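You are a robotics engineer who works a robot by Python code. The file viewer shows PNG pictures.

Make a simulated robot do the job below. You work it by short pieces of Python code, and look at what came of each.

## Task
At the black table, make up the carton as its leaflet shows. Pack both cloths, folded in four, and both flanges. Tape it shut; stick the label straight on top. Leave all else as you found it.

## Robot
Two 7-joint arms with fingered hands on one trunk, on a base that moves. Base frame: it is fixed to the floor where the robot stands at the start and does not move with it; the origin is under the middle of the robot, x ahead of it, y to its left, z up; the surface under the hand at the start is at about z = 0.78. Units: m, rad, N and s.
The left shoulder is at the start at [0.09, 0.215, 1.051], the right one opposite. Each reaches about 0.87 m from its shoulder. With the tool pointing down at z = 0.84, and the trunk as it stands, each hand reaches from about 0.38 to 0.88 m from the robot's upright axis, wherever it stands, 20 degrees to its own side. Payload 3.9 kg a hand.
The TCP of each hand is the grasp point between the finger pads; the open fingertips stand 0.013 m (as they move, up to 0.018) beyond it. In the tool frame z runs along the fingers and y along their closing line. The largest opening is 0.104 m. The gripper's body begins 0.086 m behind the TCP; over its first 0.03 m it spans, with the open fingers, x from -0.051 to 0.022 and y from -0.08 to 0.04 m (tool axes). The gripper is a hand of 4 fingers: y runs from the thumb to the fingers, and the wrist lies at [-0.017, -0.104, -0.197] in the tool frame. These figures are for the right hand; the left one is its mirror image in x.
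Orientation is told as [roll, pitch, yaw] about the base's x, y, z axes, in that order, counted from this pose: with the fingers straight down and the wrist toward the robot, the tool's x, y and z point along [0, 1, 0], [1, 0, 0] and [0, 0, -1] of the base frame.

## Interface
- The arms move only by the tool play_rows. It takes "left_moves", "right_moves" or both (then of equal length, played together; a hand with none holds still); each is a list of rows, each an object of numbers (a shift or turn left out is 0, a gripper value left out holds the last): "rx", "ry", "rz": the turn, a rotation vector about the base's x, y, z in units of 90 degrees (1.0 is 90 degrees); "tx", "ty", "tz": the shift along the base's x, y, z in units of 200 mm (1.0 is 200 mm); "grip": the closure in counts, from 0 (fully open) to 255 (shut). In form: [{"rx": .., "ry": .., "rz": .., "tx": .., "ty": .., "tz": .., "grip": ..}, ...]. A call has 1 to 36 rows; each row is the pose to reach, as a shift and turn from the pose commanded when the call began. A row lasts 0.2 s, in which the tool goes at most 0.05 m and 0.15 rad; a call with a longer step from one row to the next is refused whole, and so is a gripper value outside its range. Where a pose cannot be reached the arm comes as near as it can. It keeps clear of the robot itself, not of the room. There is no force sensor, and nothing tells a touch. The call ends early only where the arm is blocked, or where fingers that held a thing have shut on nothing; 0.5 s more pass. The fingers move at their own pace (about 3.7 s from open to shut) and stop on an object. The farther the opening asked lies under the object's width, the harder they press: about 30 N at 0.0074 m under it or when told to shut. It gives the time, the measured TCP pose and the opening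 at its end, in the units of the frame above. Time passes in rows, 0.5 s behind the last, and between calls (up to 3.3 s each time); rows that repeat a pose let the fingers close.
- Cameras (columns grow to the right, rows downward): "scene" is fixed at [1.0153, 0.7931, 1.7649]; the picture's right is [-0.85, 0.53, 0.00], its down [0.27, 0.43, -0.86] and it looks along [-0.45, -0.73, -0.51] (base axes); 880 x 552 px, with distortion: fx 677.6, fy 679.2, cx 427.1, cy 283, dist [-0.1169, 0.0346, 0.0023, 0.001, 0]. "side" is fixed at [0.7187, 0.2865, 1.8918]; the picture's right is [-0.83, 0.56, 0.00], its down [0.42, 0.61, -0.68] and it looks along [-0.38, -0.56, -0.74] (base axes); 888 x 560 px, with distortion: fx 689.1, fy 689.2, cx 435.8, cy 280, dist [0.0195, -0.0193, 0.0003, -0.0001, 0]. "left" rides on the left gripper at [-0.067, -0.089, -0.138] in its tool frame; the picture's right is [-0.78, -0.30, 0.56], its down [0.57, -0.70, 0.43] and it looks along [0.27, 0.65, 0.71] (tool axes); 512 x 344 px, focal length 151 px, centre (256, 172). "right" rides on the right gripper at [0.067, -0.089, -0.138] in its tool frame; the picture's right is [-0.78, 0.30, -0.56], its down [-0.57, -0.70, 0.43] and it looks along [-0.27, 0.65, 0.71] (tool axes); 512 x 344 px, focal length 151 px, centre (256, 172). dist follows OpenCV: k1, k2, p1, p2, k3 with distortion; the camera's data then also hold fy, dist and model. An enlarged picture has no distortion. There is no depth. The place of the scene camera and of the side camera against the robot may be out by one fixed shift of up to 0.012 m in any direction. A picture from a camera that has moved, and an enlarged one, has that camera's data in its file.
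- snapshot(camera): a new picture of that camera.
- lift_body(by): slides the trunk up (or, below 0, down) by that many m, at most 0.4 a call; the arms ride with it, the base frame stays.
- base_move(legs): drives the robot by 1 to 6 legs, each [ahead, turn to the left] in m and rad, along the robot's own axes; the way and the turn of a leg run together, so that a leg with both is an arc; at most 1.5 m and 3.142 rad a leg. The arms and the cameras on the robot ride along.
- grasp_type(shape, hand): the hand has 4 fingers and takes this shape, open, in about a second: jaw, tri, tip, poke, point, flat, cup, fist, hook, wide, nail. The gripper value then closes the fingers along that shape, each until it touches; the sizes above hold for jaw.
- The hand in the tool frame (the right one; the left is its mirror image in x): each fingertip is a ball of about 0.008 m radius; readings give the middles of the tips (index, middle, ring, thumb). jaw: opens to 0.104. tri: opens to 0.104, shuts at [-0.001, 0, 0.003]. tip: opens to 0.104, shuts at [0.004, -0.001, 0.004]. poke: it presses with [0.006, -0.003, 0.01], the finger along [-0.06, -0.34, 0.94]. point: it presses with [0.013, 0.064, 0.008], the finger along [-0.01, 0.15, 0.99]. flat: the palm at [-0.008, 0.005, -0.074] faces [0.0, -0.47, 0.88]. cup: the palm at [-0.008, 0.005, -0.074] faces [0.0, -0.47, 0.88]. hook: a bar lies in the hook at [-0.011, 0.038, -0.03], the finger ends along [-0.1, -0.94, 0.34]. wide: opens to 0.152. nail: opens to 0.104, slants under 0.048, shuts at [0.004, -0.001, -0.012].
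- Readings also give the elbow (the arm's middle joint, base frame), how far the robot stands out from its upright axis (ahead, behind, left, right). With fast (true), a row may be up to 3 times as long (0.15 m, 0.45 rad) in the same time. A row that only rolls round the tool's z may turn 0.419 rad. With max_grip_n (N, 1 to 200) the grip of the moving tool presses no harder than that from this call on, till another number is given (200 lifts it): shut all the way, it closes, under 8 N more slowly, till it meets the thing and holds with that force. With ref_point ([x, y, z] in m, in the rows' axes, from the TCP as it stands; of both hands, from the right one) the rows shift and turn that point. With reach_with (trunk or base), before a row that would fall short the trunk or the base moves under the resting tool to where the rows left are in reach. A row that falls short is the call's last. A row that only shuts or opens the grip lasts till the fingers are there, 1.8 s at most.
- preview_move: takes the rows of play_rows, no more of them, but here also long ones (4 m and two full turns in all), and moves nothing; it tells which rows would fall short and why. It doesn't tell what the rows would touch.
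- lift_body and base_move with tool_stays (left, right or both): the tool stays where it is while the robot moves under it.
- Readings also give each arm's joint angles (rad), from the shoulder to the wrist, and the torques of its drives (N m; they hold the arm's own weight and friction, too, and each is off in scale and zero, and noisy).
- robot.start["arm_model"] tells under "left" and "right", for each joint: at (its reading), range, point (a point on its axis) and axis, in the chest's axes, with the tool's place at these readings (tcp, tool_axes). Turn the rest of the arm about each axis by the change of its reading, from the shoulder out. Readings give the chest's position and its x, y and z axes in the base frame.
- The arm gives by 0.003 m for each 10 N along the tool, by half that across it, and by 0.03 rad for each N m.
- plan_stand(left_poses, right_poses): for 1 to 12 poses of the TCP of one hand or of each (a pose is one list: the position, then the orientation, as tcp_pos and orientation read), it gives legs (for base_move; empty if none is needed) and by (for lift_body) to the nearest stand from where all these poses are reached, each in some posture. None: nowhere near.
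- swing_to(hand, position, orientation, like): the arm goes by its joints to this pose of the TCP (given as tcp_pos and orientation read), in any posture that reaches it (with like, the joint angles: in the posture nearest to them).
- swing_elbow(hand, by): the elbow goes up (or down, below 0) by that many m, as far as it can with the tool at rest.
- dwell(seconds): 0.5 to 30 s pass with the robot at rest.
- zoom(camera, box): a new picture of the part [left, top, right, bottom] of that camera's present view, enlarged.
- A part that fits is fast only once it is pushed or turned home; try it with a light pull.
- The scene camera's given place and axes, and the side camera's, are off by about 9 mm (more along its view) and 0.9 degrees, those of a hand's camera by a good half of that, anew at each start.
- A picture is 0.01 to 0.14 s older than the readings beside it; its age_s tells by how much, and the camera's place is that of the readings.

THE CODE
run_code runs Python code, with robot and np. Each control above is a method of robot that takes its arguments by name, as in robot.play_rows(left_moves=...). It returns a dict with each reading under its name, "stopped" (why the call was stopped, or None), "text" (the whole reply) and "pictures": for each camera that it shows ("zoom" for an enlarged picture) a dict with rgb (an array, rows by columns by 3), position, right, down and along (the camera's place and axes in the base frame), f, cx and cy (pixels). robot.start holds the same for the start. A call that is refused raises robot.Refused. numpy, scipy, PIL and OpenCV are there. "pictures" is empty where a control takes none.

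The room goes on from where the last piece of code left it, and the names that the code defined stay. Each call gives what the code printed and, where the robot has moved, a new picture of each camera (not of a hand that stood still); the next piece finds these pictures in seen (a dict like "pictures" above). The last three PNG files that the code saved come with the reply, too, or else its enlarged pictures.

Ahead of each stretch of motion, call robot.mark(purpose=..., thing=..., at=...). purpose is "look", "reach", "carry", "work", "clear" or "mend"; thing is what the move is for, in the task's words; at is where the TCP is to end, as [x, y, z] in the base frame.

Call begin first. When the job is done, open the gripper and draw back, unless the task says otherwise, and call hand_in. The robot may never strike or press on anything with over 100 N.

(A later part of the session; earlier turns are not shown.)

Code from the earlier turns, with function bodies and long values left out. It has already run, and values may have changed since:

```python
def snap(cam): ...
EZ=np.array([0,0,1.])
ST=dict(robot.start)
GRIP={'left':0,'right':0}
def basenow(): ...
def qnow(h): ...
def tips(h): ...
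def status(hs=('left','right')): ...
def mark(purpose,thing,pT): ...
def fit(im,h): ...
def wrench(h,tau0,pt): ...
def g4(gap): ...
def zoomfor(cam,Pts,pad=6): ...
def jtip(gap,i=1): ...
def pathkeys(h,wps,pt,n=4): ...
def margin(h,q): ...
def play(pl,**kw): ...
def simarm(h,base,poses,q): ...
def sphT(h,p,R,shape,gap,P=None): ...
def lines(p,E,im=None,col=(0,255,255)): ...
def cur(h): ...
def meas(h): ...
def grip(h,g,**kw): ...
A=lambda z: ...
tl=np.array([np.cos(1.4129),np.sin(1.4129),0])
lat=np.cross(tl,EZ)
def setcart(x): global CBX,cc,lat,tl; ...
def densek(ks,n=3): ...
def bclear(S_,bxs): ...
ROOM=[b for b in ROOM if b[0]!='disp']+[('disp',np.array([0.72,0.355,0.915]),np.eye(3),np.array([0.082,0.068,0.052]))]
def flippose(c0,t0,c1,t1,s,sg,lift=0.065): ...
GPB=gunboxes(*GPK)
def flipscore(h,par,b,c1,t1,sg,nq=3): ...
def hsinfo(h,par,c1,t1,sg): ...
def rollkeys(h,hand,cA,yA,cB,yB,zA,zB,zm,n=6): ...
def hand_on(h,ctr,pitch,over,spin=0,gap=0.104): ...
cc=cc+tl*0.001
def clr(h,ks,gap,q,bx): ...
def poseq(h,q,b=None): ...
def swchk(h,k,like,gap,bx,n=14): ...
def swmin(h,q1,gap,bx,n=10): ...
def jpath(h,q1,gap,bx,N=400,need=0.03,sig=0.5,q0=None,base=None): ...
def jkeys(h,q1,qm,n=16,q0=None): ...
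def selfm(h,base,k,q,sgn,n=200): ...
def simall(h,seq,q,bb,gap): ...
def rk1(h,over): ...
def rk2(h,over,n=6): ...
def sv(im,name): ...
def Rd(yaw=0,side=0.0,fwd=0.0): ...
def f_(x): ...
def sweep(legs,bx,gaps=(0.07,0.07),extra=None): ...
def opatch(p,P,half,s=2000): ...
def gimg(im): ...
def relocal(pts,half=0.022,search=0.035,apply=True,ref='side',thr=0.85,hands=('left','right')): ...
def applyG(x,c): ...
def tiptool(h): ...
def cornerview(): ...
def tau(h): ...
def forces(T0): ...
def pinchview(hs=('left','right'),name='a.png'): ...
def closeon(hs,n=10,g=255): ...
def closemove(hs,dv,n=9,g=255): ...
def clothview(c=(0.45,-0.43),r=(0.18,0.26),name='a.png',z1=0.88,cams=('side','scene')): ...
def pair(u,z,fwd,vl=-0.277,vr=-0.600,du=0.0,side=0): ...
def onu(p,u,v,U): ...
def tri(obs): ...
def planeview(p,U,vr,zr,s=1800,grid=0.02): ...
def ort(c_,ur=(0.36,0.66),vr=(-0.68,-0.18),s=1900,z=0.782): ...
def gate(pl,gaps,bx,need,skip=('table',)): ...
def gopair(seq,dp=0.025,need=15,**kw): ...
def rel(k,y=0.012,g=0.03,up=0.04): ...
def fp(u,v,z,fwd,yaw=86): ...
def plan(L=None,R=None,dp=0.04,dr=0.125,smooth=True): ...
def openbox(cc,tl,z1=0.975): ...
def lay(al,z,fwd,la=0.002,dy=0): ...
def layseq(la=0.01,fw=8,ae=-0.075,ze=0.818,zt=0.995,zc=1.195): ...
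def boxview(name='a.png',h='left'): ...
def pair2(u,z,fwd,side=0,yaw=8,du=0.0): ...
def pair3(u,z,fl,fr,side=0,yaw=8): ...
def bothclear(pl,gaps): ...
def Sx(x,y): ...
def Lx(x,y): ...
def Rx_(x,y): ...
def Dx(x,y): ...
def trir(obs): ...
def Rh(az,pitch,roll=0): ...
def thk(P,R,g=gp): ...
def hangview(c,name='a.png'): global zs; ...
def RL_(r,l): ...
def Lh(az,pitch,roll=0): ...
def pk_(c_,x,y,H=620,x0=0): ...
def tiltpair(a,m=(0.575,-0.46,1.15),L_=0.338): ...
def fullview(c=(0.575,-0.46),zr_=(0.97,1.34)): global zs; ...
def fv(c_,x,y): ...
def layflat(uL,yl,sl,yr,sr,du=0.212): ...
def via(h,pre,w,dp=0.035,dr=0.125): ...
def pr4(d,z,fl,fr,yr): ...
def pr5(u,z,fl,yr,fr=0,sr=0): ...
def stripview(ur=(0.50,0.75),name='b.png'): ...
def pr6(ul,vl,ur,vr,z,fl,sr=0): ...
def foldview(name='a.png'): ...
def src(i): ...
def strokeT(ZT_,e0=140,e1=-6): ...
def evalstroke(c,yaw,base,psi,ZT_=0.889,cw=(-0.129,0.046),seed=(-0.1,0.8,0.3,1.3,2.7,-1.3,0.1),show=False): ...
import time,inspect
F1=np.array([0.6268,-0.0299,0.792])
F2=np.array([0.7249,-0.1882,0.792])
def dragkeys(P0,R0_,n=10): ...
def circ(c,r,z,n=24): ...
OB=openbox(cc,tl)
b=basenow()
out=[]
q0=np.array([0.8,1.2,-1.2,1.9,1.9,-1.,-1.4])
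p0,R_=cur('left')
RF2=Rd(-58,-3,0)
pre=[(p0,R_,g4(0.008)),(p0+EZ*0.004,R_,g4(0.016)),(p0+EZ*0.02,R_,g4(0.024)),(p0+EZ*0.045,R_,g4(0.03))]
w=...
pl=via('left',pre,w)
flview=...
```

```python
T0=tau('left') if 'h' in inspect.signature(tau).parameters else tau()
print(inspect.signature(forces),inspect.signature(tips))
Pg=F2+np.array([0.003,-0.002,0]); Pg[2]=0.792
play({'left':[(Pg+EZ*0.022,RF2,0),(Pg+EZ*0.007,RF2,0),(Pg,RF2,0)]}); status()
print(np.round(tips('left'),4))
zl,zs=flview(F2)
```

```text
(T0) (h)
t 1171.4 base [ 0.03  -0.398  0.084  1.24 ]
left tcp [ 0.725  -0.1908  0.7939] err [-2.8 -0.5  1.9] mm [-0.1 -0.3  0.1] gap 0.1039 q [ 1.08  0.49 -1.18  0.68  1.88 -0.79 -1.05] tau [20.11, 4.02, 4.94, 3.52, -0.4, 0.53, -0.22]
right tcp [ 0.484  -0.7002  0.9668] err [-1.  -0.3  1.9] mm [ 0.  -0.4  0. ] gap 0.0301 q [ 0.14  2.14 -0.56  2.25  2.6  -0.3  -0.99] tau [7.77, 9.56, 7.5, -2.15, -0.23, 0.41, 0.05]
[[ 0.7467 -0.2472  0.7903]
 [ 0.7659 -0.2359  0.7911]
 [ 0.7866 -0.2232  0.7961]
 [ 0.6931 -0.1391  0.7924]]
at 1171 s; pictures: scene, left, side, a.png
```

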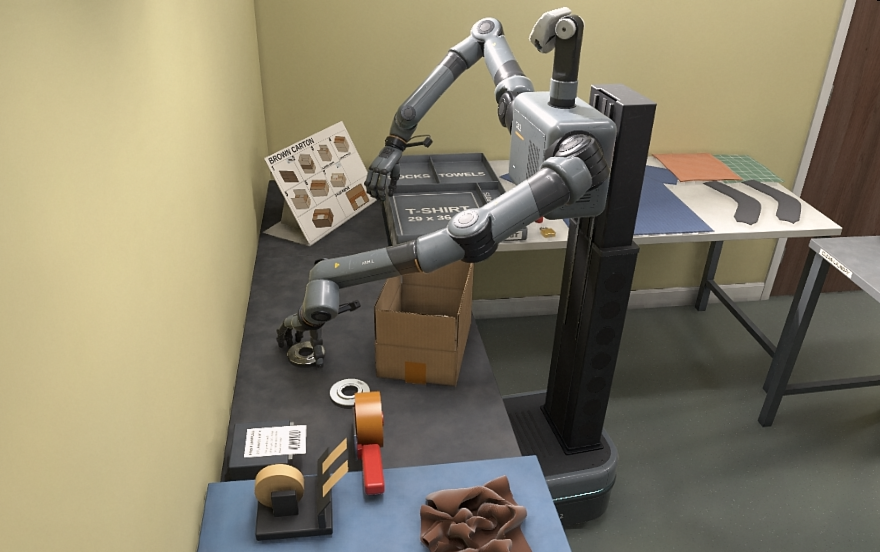

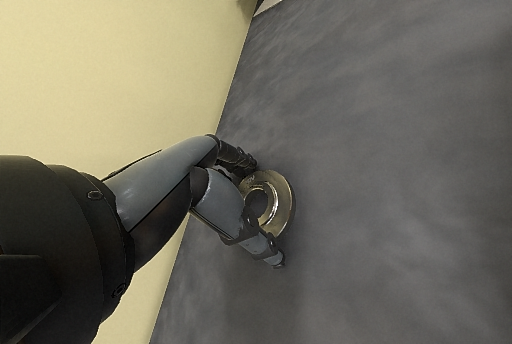

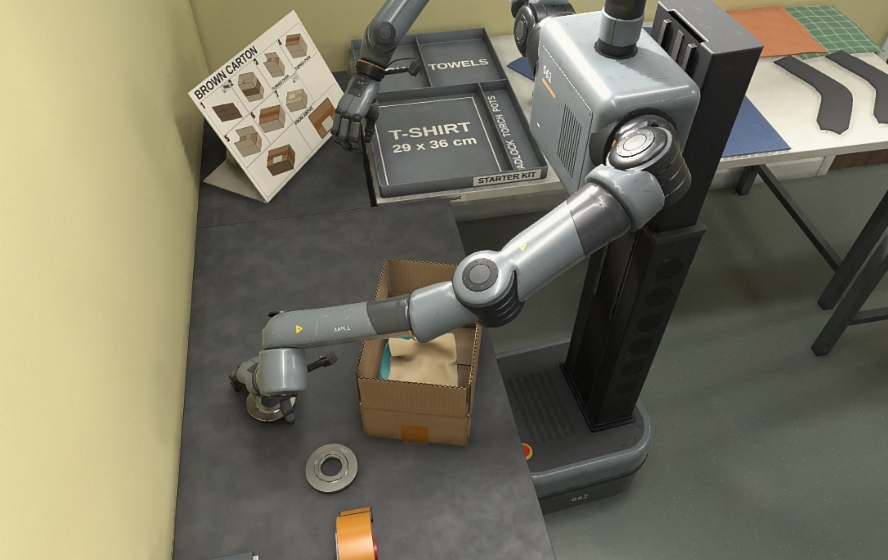

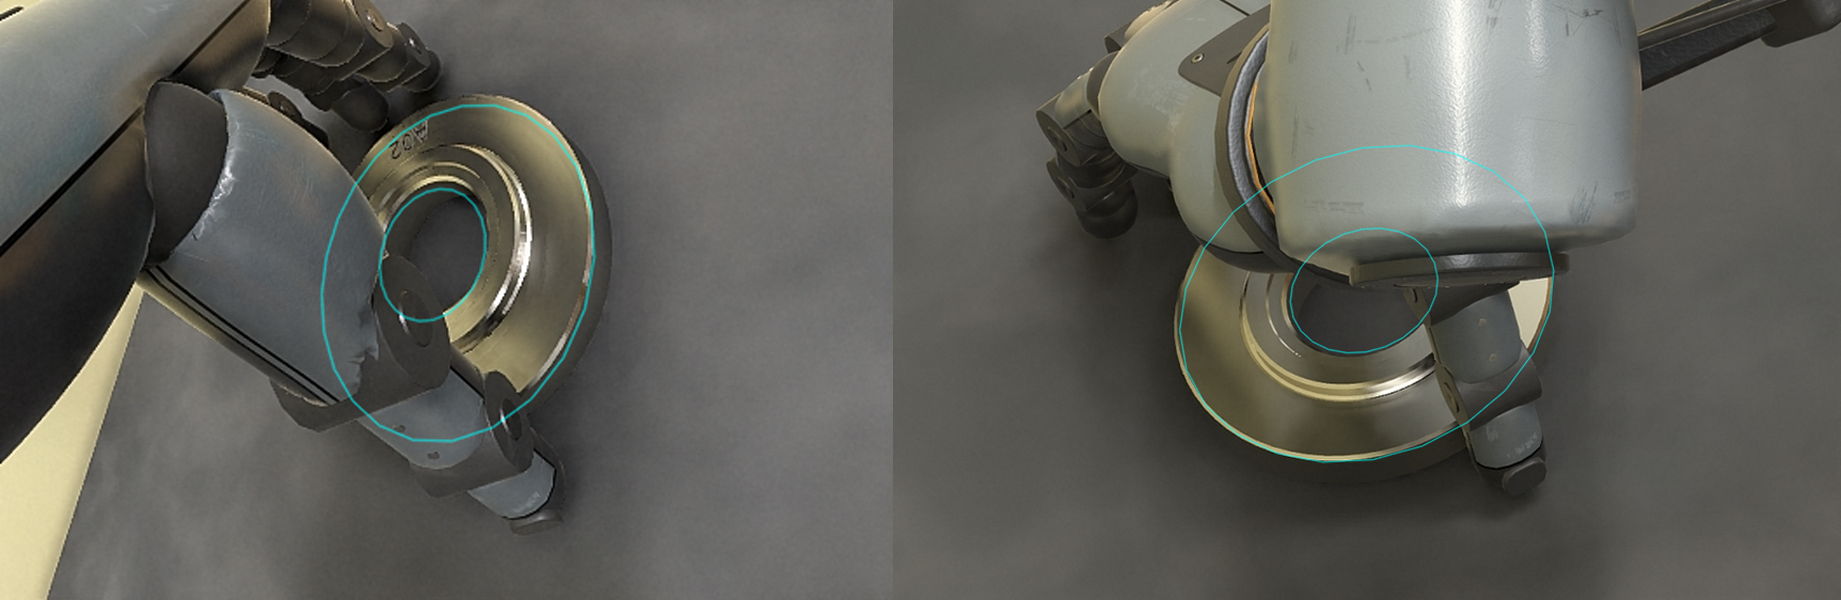

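```python
T0=tau('left') if len(inspect.signature(tau).parameters) else tau()
Rg=Rd(-58,-1.5,1.0); Pg2=Pg-EZ*0.0025
play({'left':[(Pg2,Rg,g4(0.1)),(Pg2,Rg,g4(0.094)),(Pg2,Rg,g4(0.088))]}); status()
print(np.round(tips('left'),4))
grip('left',g4(0.07),max_grip_n=30); status(); print(np.round(tips('left'),4))
zl,zs=flview(F2)
```

```text
t 1172.8 base [ 0.029 -0.398  0.084  1.24 ]
left tcp [ 0.725  -0.1897  0.7938] err [-2.4  1.   4.6] mm [ 0.1 -0.4  0.2] gap 0.0927 q [ 1.08  0.45 -1.13  0.58  1.91 -0.83 -1.11] tau [18.13, 3.5, 3.41, 4.06, -0.31, 0.98, -0.31]
right tcp [ 0.4834 -0.7     0.9673] err [-1.6 -0.   2.4] mm [ 0.  -0.4  0. ] gap 0.0301 q [ 0.14  2.14 -0.56  2.25  2.6  -0.3  -0.99] tau [7.85, 10.12, 7.52, -2.07, -0.21, 0.41, 0.04]
[[ 0.7425 -0.239   0.7893]
 [ 0.7629 -0.2281  0.7902]
 [ 0.781  -0.2135  0.7955]
 [ 0.6989 -0.1473  0.7889]]
t 1173.4 base [ 0.029 -0.399  0.084  1.24 ]
left tcp [ 0.725  -0.19    0.7935] err [-2.4  0.7  4.3] mm [ 0.5 -0.2  0.3] gap 0.0903 q [ 1.08  0.45 -1.14  0.58  1.91 -0.83 -1.1 ] tau [19.11, 3.94, 3.49, 4.06, -0.24, 0.95, -0.35]
right tcp [ 0.4832 -0.7002  0.9673] err [-1.8 -0.2  2.4] mm [ 0.  -0.4  0. ] gap 0.0301 q [ 0.14  2.14 -0.56  2.25  2.6  -0.3  -0.99] tau [7.89, 10.22, 7.51, -2.02, -0.24, 0.42, 0.06]
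[[ 0.7428 -0.2379  0.7887]
 [ 0.7622 -0.2285  0.7907]
 [ 0.779  -0.2129  0.7951]
 [ 0.7007 -0.1493  0.7884]]
at 1173 s; pictures: scene, left, side, a.png
```

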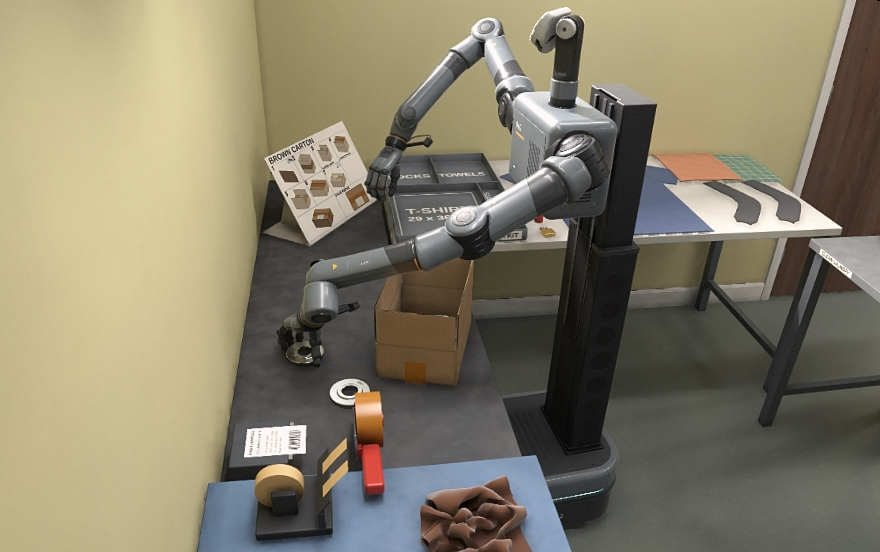

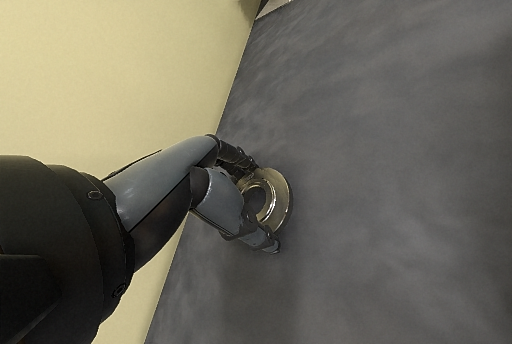

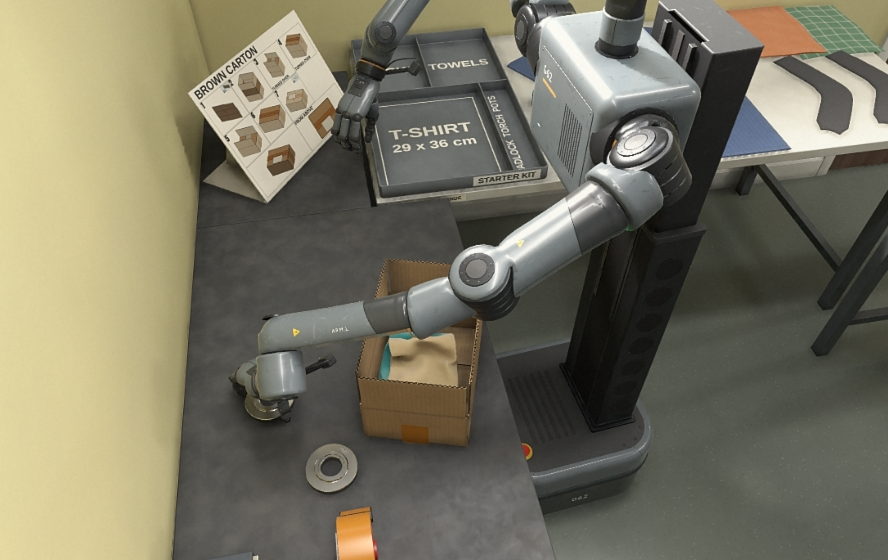

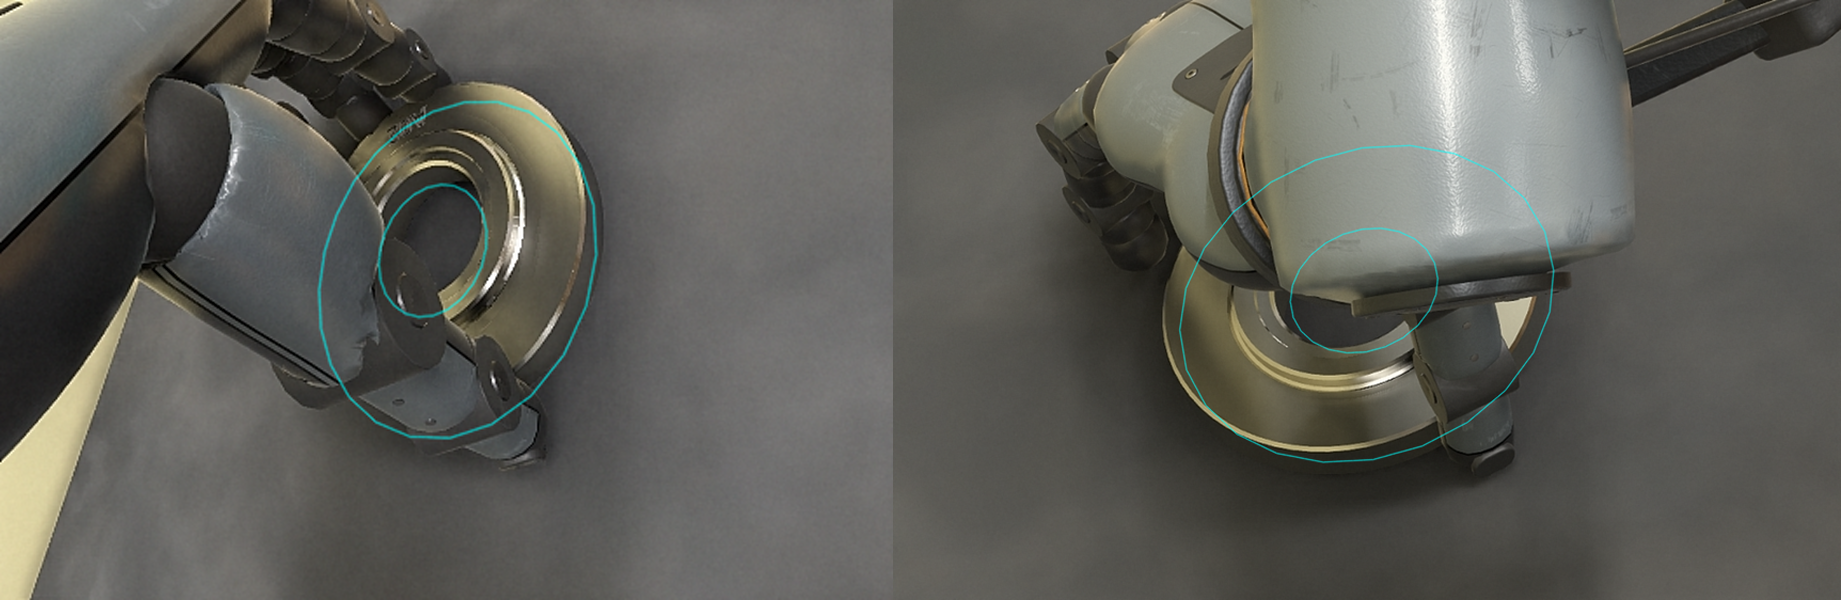

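```python
mark('carry','flange',cc+EZ*0.82)
play({'left':[(Pg2+EZ*dz,Rg,GRIP['left']) for dz in (0.006,0.016,0.035)]}); status(); print(np.round(tips('left'),4))
Fn=meas('left')[0]+np.array([0.002,-0.004,0])
P=np.array([Fn+np.array([a,b,0]) for a in(-.07,.07) for b in(-.07,.07)])
sv(np.hstack([fit(A(zoomfor('left',P,pad=2)),600),fit(A(zoomfor('scene',P,pad=8)),600)]),'a.png')
```

```text
t 1174.5 base [ 0.031 -0.398  0.084  1.239]
left tcp [ 0.7259 -0.1899  0.8257] err [-1.9  0.4  1.2] mm [ 0.1 -0.2  0.1] gap 0.0903 q [ 1.11  0.59 -1.23  0.82  1.92 -0.8  -0.96] tau [23.54, 5.39, 7.58, 3.8, -0.24, 1.11, -0.13]
right tcp [ 0.4845 -0.7     0.9667] err [-0.5 -0.1  1.8] mm [-0.1 -0.3 -0.1] gap 0.0301 q [ 0.14  2.14 -0.56  2.25  2.6  -0.3  -0.99] tau [8.33, 10.42, 7.48, -1.84, -0.2, 0.44, 0.05]
[[ 0.7438 -0.2394  0.8225]
 [ 0.7633 -0.2289  0.8232]
 [ 0.7798 -0.213   0.8274]
 [ 0.7022 -0.1494  0.8209]]
at 1174 s; pictures: scene, left, side, a.png
```

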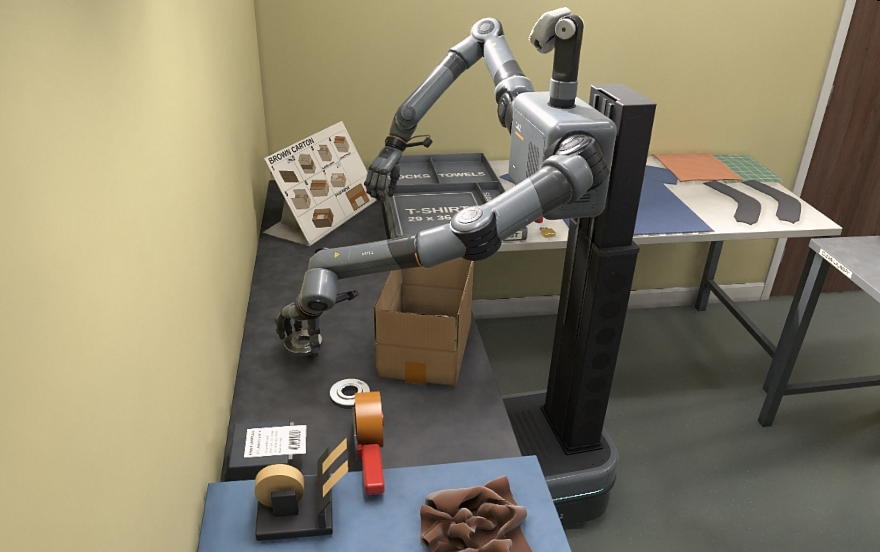

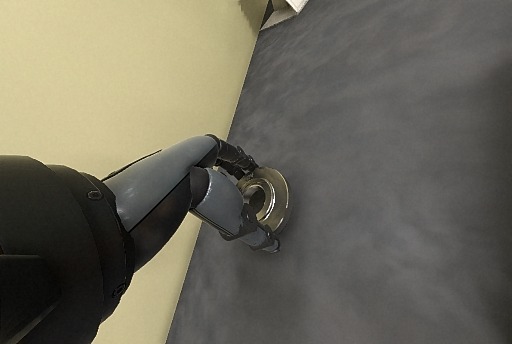

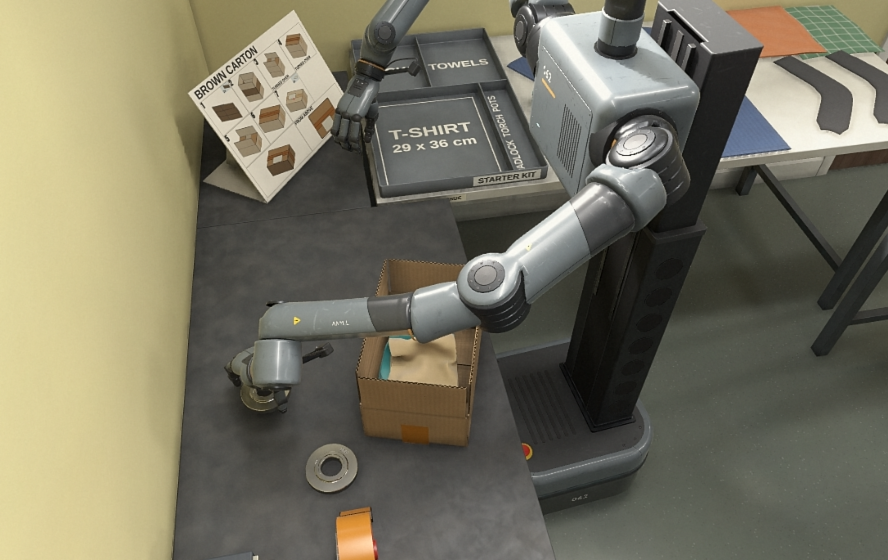

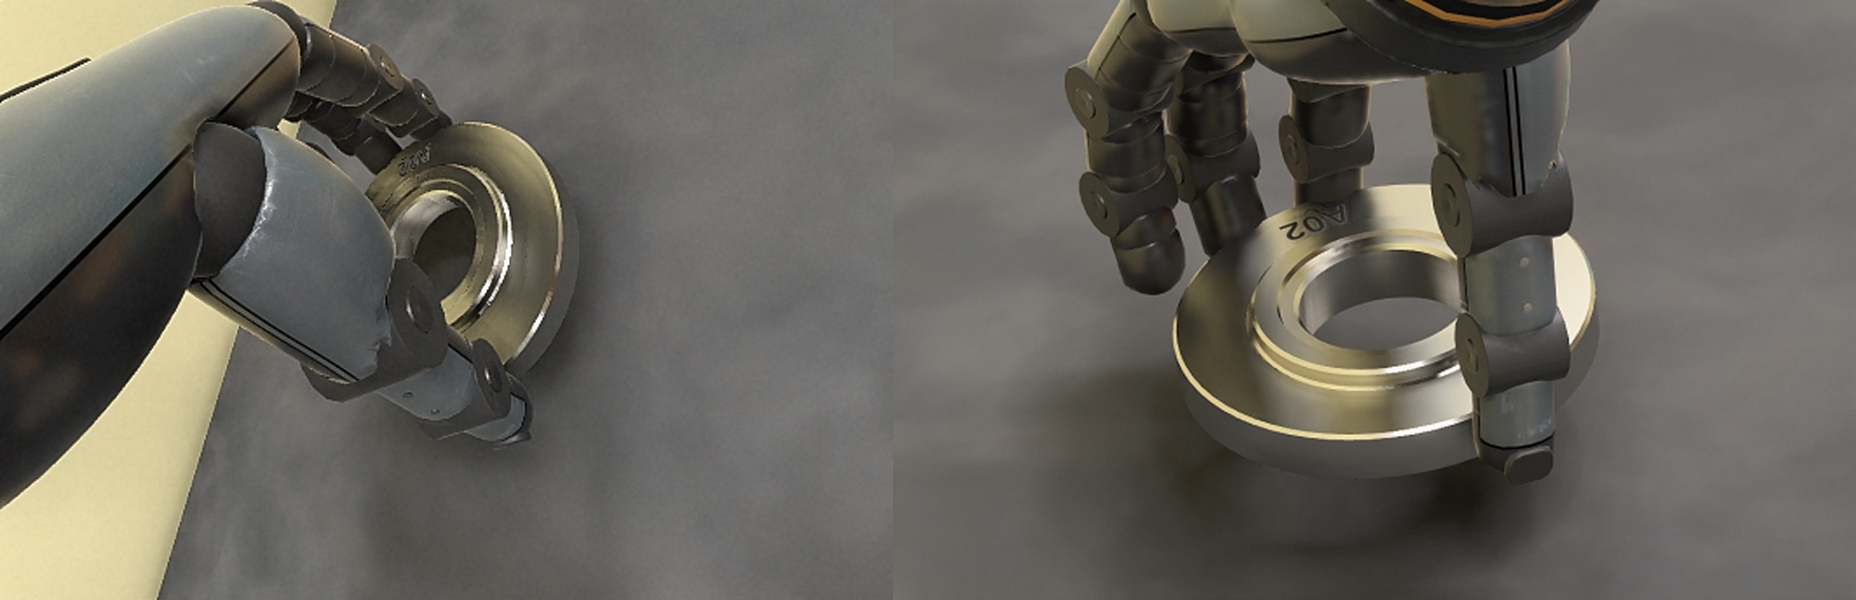

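```python
Rin=Rd(-114,-2,-5); Pin=cc+lat*0.017-tl*0.005
p0=cur('left')[0]
w=[(p0+np.array([-0.01,0,0.12]),Rd(-64,-1.5,1)),(np.array([0.63,-0.188,1.03]),Rd(-82,-1.5,0)),(Pin+lat*0.03+EZ*1.03,Rd(-109,-2,-3)),(Pin+EZ*0.97,Rin),(Pin+EZ*0.855,Rin)]
pl=plan(L=pathkeys('left',w,np.zeros(3)),dp=0.03)
def discclear(pl,bx,dz=0.009):
    return min(bclear((np.array([k[0]+k[1]@np.array([0.037*np.cos(a),0.037*np.sin(a),dz]) for a in np.linspace(0,6.28,12)]),np.full(12,0.009),['disc']*12),bx)+(i,) for i,k in enumerate(pl['left']))
print(discclear(pl,OB))
if gate(pl,0.09,OB+GPB+list(ROOM),8) and discclear(pl,OB)[0]>12:
    play(pl); status(); T0={'left':tau('left')}
    boxview()
```

```text
(24, 'wallF', 'disc', 15)
left n 21 ik 0.000 m 0.37 (25, 'wallF', 'arm', 20) [ 0.7  1.2 -1.1  2.   1.8 -1.1 -1.3]
t 1179.6 base [ 0.031 -0.398  0.084  1.239]
left tcp [ 0.4463 -0.1874  0.8576] err [-2.1 -0.1  2.7] mm [0.  0.  0.1] gap 0.0906 q [ 0.94  1.26 -1.3   2.01  1.87 -1.02 -1.35] tau [15.36, 5.31, 9.26, 4.91, -0.19, 0.53, -0.18]
right tcp [ 0.4843 -0.6999  0.9667] err [-0.7  0.1  1.8] mm [-0.1 -0.3  0. ] gap 0.0301 q [ 0.14  2.14 -0.56  2.25  2.6  -0.3  -0.99] tau [7.86, 9.87, 7.48, -2.0, -0.24, 0.42, 0.07]
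at 1180 s; pictures: scene, left, side, a.png
```

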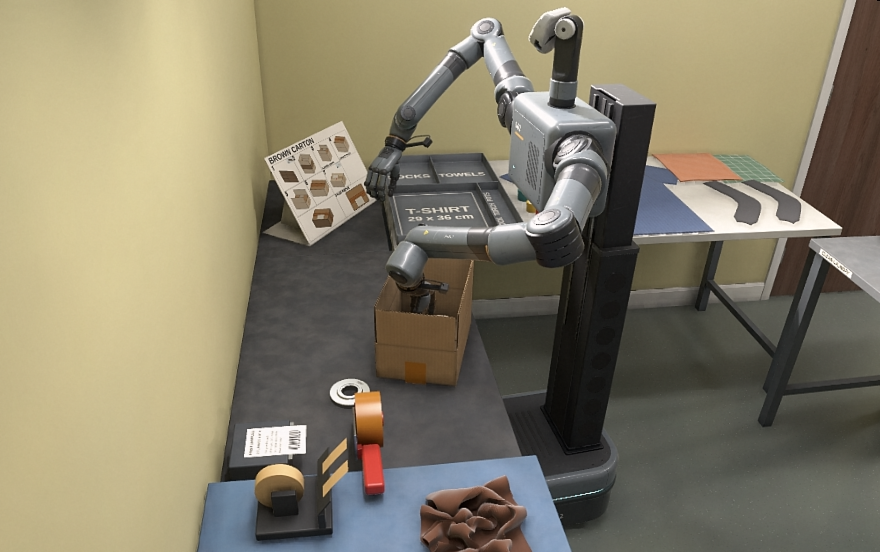

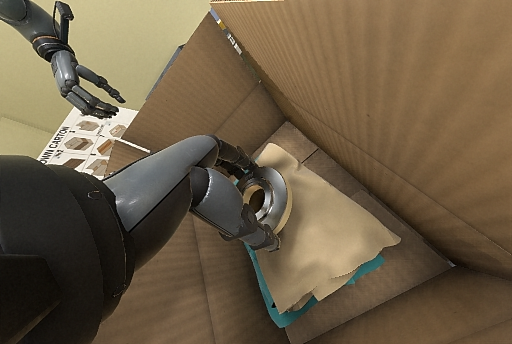

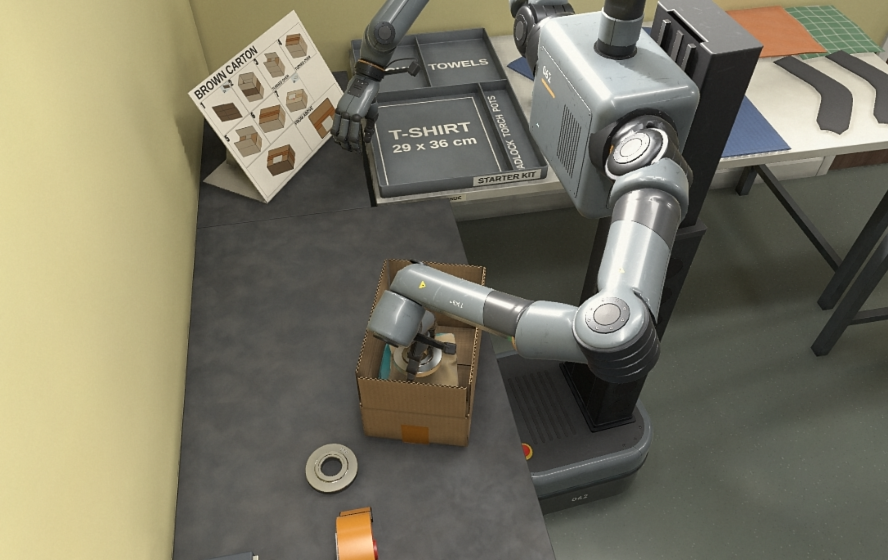

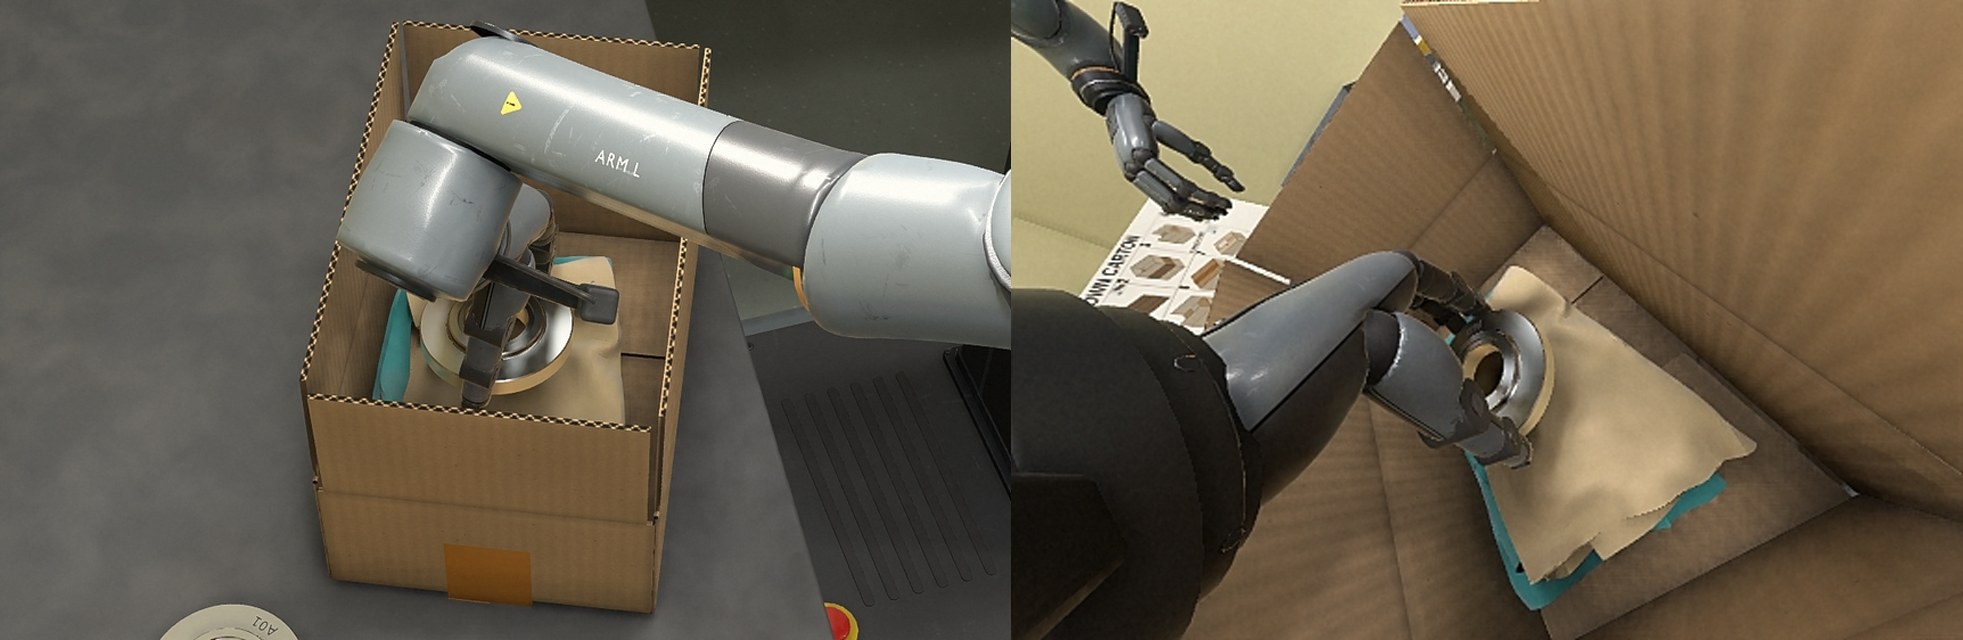

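```python
pl={'left':[(Pin+EZ*z,Rd(-113,-2,f_),GRIP['left']) for z,f_ in ((0.84,-5),(0.828,-4),(0.820,-4))]}
if gate(pl,0.09,OB,6):
    play(pl); forces(T0)
    for z in (0.815,0.811,0.807):
        if wrench('left',T0['left'],meas('left')[0])[2]>3: break
        play({'left':[(Pin+EZ*z,Rd(-113,-2,-4),GRIP['left'])]}); forces(T0)
    boxview()
```

```text
left n 3 ik 0.000 m 0.54 (14, 'wallF', 'arm', 2) [ 0.9  1.2 -1.3  1.9  1.8 -1.  -1.4]
left F [-0.6  0.2 -1.9] err [-1.5 -0.   2.6] z 0.8226 gap 0.0906
left F [-0.6 -0.5 -1.8] err [-2.4  0.1  1.7] z 0.8167 gap 0.0906
left F [-0.  -0.5 -3.4] err [-2.  -0.1  2.7] z 0.8137 gap 0.0906
left F [-0.4 -0.7 -6.9] err [-2.1 -0.2  4.6] z 0.8116 gap 0.0906
at 1183 s; pictures: scene, left, side, a.png
```

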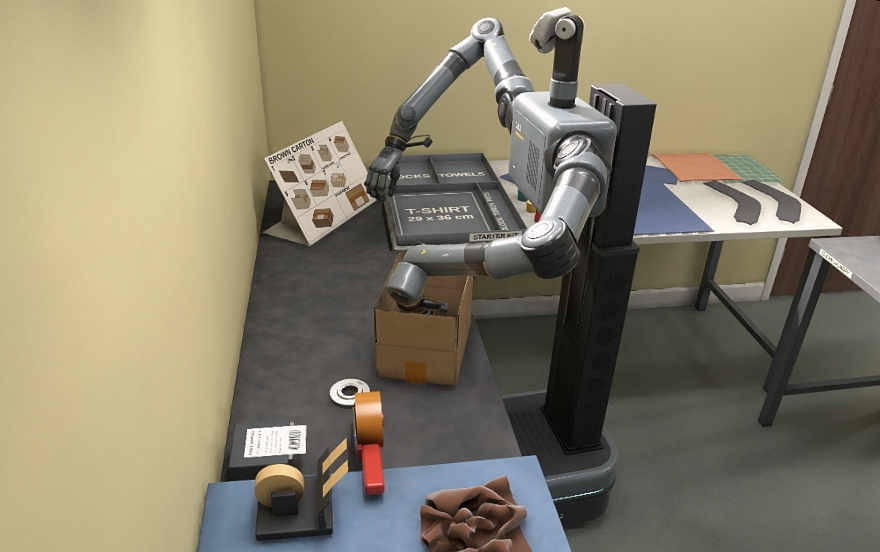

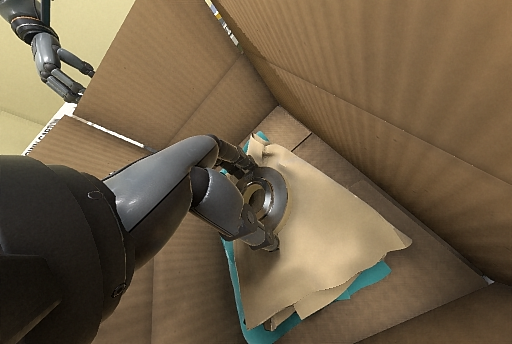

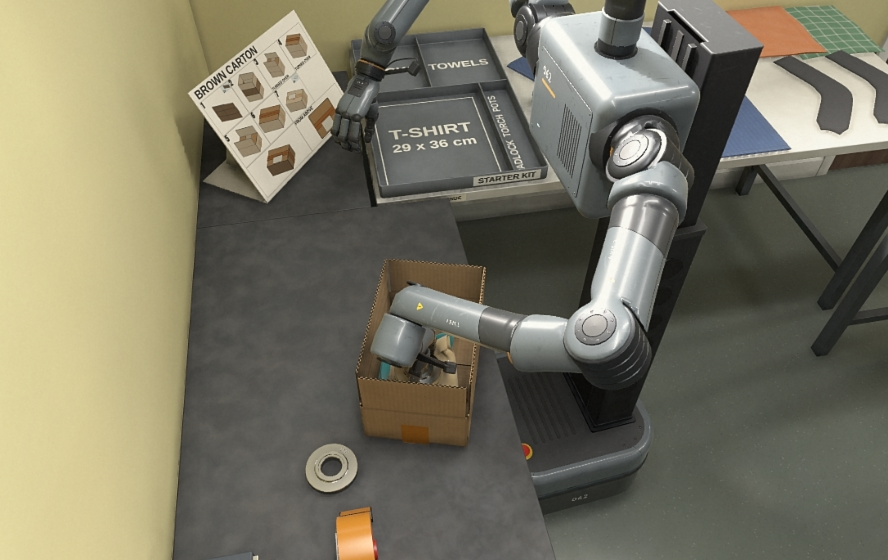

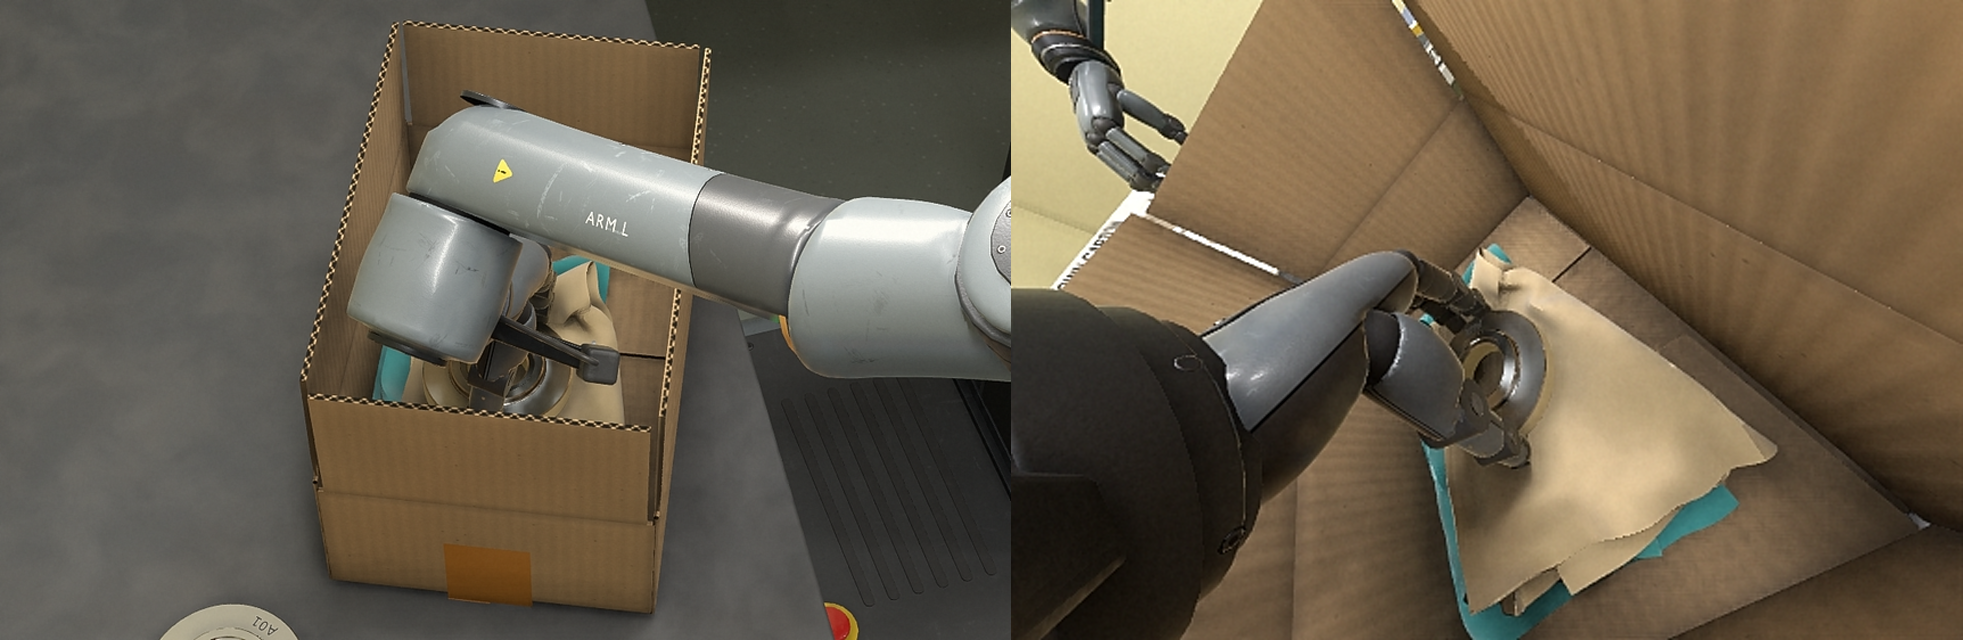

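```python
R_=cur('left')[1]; RF1=Rd(-54,-1.5,1)
pre=[(Pin+EZ*0.809,R_,g4(0.092)),(Pin+EZ*0.811,R_,g4(0.098)),(Pin+EZ*0.815,R_,g4(0.103)),(Pin+EZ*0.83,Rin,0),(Pin+EZ*0.86,Rin,0)]
w=[(Pin+EZ*0.97,Rin,0),(Pin+lat*0.03+tl*0.02+EZ*1.025,Rd(-104,-2,-3),0),(np.array([0.585,-0.075,1.02]),Rd(-72,-1.5,0),0),(F1+np.array([0.003,0,0.15]),Rd(-56,-1.5,1),0),(F1+np.array([0.003,-0.001,0.04]),RF1,0)]
pl=via('left',pre,w)
if gate({'left':pl['left'][3:]},0.104,OB+GPB+list(ROOM),10):
    mark('clear','flange',Pin+EZ*0.97); play({'left':pl['left'][:9]})
    pin1=snap('left')
    mark('reach','flange',F1); play({'left':pl['left'][9:]}); status()
    zl,zs=flview(F1); sv(A(zoomfor('side',np.array([cc+tl*a+lat*b+EZ*0.81 for a in(-.13,.13) for b in(-.09,.09)]),pad=2)),'b.png')
```

```text
left n 20 ik 0.000 m 0.37 (14, 'wallF', 'arm', 0) [ 0.8  1.1 -1.   1.3  1.9 -0.8 -1. ]
t 1189.1 base [ 0.031 -0.398  0.084  1.239]
left tcp [ 0.6278 -0.0312  0.8337] err [-2.  -0.4  1.8] mm [-0.  -0.  -0.2] gap 0.0945 q [ 0.92  1.12 -1.22  1.28  2.08 -0.75 -1.05] tau [16.26, 8.76, 8.05, 3.24, -0.56, 0.72, -0.17]
right tcp [ 0.4842 -0.7     0.9667] err [-0.8  0.   1.8] mm [ 0.  -0.4  0. ] gap 0.0301 q [ 0.14  2.14 -0.56  2.25  2.6  -0.3  -0.99] tau [7.64, 9.82, 7.58, -2.05, -0.29, 0.38, 0.07]
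at 1193 s; pictures: scene, left, side, a.png, b.png
```

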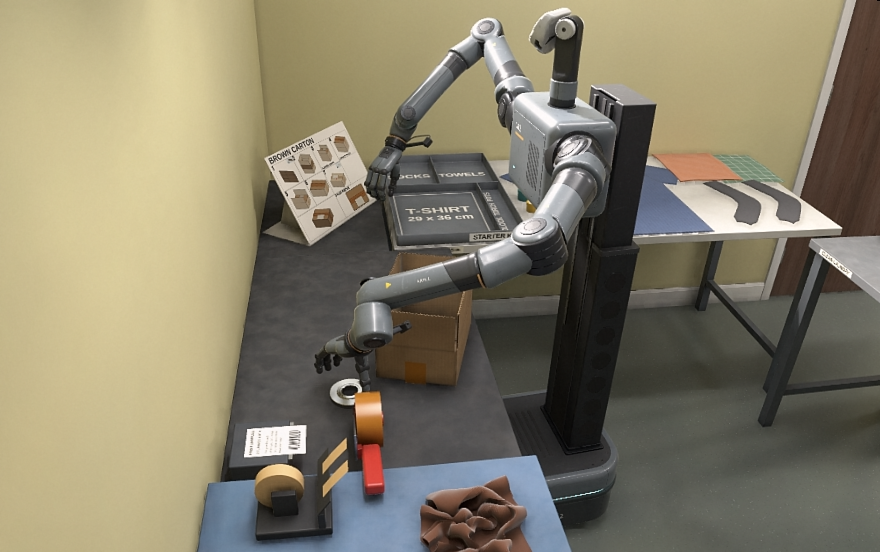

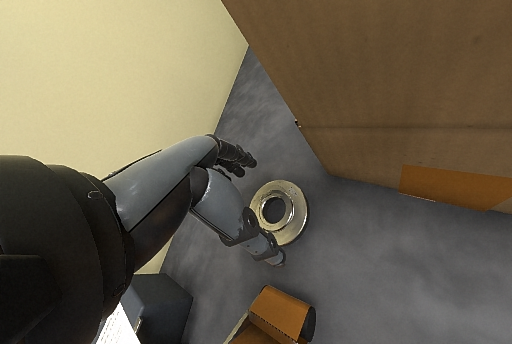

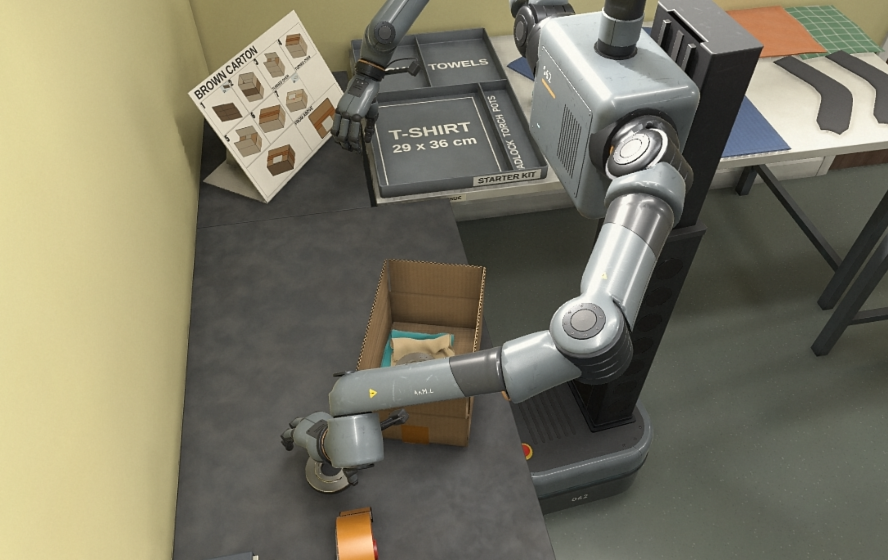

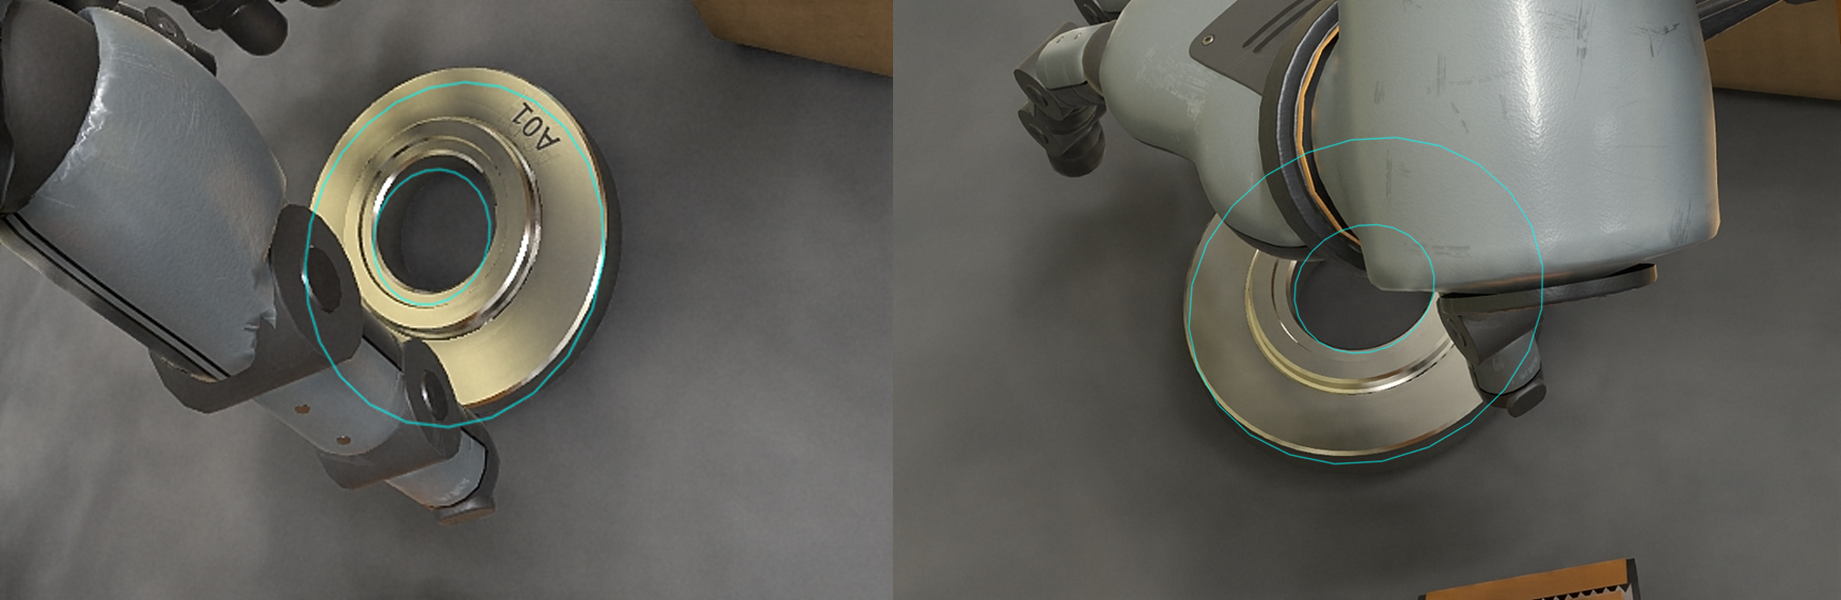

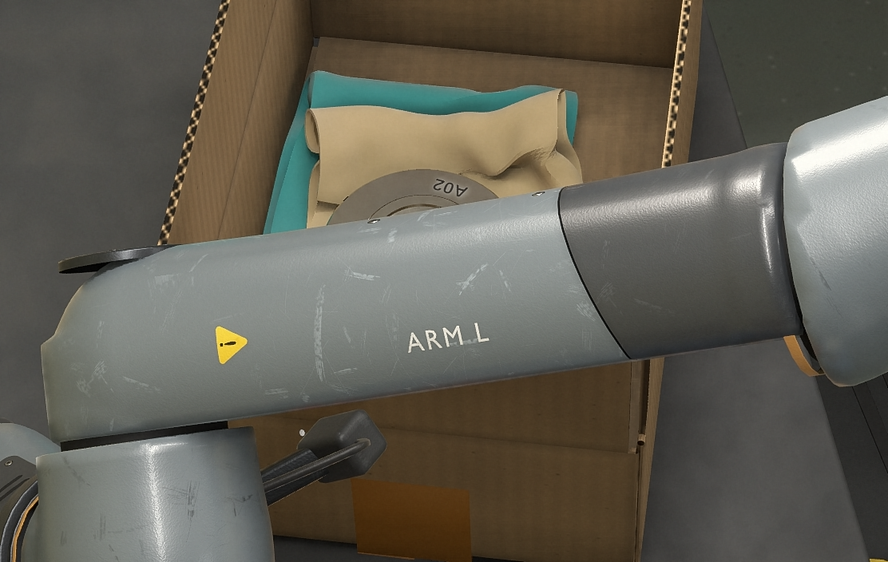

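```python
print(GRIP,[round(float(k[2]),1) for k in pl['left']])
r=robot.snapshot(camera='left'); print({k:r[k] for k in r if 'gap' in k or 'tip' in k})
print(np.round(tips('left'),4), np.linalg.norm(tips('left')[1]-tips('left')[3]))
sv(A(pin1),'a.png')
```

```text
{'left': np.float64(0.0), 'right': np.float64(181.44230769230768)} [29.4, 14.7, 2.5, 0.0, 0.0, 0.0, 0.0, 0.0, 0.0, 0.0, 0.0, 0.0, 0.0, 0.0, 0.0, 0.0, 0.0, 0.0, 0.0, 0.0, 0.0, 0.0, 0.0]
{}
[[ 0.6533 -0.086   0.832 ]
 [ 0.6723 -0.0736  0.8308]
 [ 0.6914 -0.0595  0.8354]
 [ 0.5923  0.0169  0.8321]] 0.1208375769369777
at 1195 s; pictures: a.png
```

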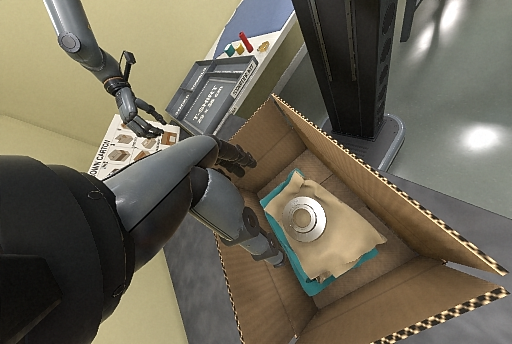

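```python
Pg=F1+np.array([0.003,-0.0025,0]); Pg[2]=0.7900
pl={'left':[(Pg+EZ*0.022,RF1,0),(Pg+EZ*0.009,RF1,0),(Pg+EZ*0.002,RF1,0),(Pg,RF1,g4(0.1)),(Pg,RF1,g4(0.094))]}
if gate(pl,0.104,OB+GPB+list(ROOM),8):
    play(pl); status()
    grip('left',g4(0.07),max_grip_n=30); print(ST['left_finger_gap'],np.round(tips('left'),4))
    if 0.085<ST['left_finger_gap']<0.095 and tips('left')[[0,1,3],2].max()<0.792:
        mark('carry','flange',cc+EZ*0.83)
        play({'left':[(Pg+EZ*dz,RF1,GRIP['left']) for dz in (0.006,0.016,0.035)]}); status()
    Fn=meas('left')[0]+np.array([0.002,-0.004,0])
    P=np.array([Fn+np.array([a,b,0]) for a in(-.07,.07) for b in(-.07,.07)])
    sv(np.hstack([fit(A(zoomfor('left',P,pad=2)),600),fit(A(zoomfor('scene',P,pad=8)),600)]),'a.png')
```

```text
left n 5 ik 0.000 m 0.81 (21, 'roll', 'arm', 3) [ 0.8  1.  -1.1  1.2  2.  -0.8 -1.1]
t 1199.3 base [ 0.03  -0.399  0.084  1.239]
left tcp [ 0.6266 -0.0325  0.7933] err [-3.3 -0.1  3.3] mm [-0.1 -0.1 -0.2] gap 0.092 q [ 0.86  1.03 -1.19  1.16  2.07 -0.74 -1.12] tau [14.71, 8.12, 6.58, 3.36, -0.41, 0.77, -0.24]
right tcp [ 0.4835 -0.6998  0.967 ] err [-1.5  0.1  2.1] mm [ 0.  -0.4  0. ] gap 0.0301 q [ 0.14  2.14 -0.56  2.25  2.6  -0.3  -0.99] tau [7.8, 9.84, 7.52, -2.14, -0.21, 0.42, 0.05]
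0.0892 [[ 0.6469 -0.0791  0.7899]
 [ 0.6661 -0.0683  0.7902]
 [ 0.6818 -0.0506  0.795 ]
 [ 0.5997  0.0087  0.7895]]
t 1201.2 base [ 0.031 -0.398  0.084  1.238]
left tcp [ 0.6282 -0.0328  0.8273] err [-1.6 -0.4  2.4] mm [ 0.   0.  -0.3] gap 0.0889 q [ 0.92  1.11 -1.23  1.27  2.08 -0.74 -1.05] tau [18.93, 9.17, 9.9, 2.74, -0.22, 0.86, -0.22]
right tcp [ 0.4843 -0.6999  0.9669] err [-0.7  0.1  2. ] mm [-0.1 -0.3 -0.1] gap 0.0301 q [ 0.15  2.15 -0.56  2.25  2.61 -0.3  -0.99] tau [8.17, 10.44, 7.43, -1.99, -0.21, 0.44, 0.05]
at 1201 s; pictures: scene, left, side, a.png
```

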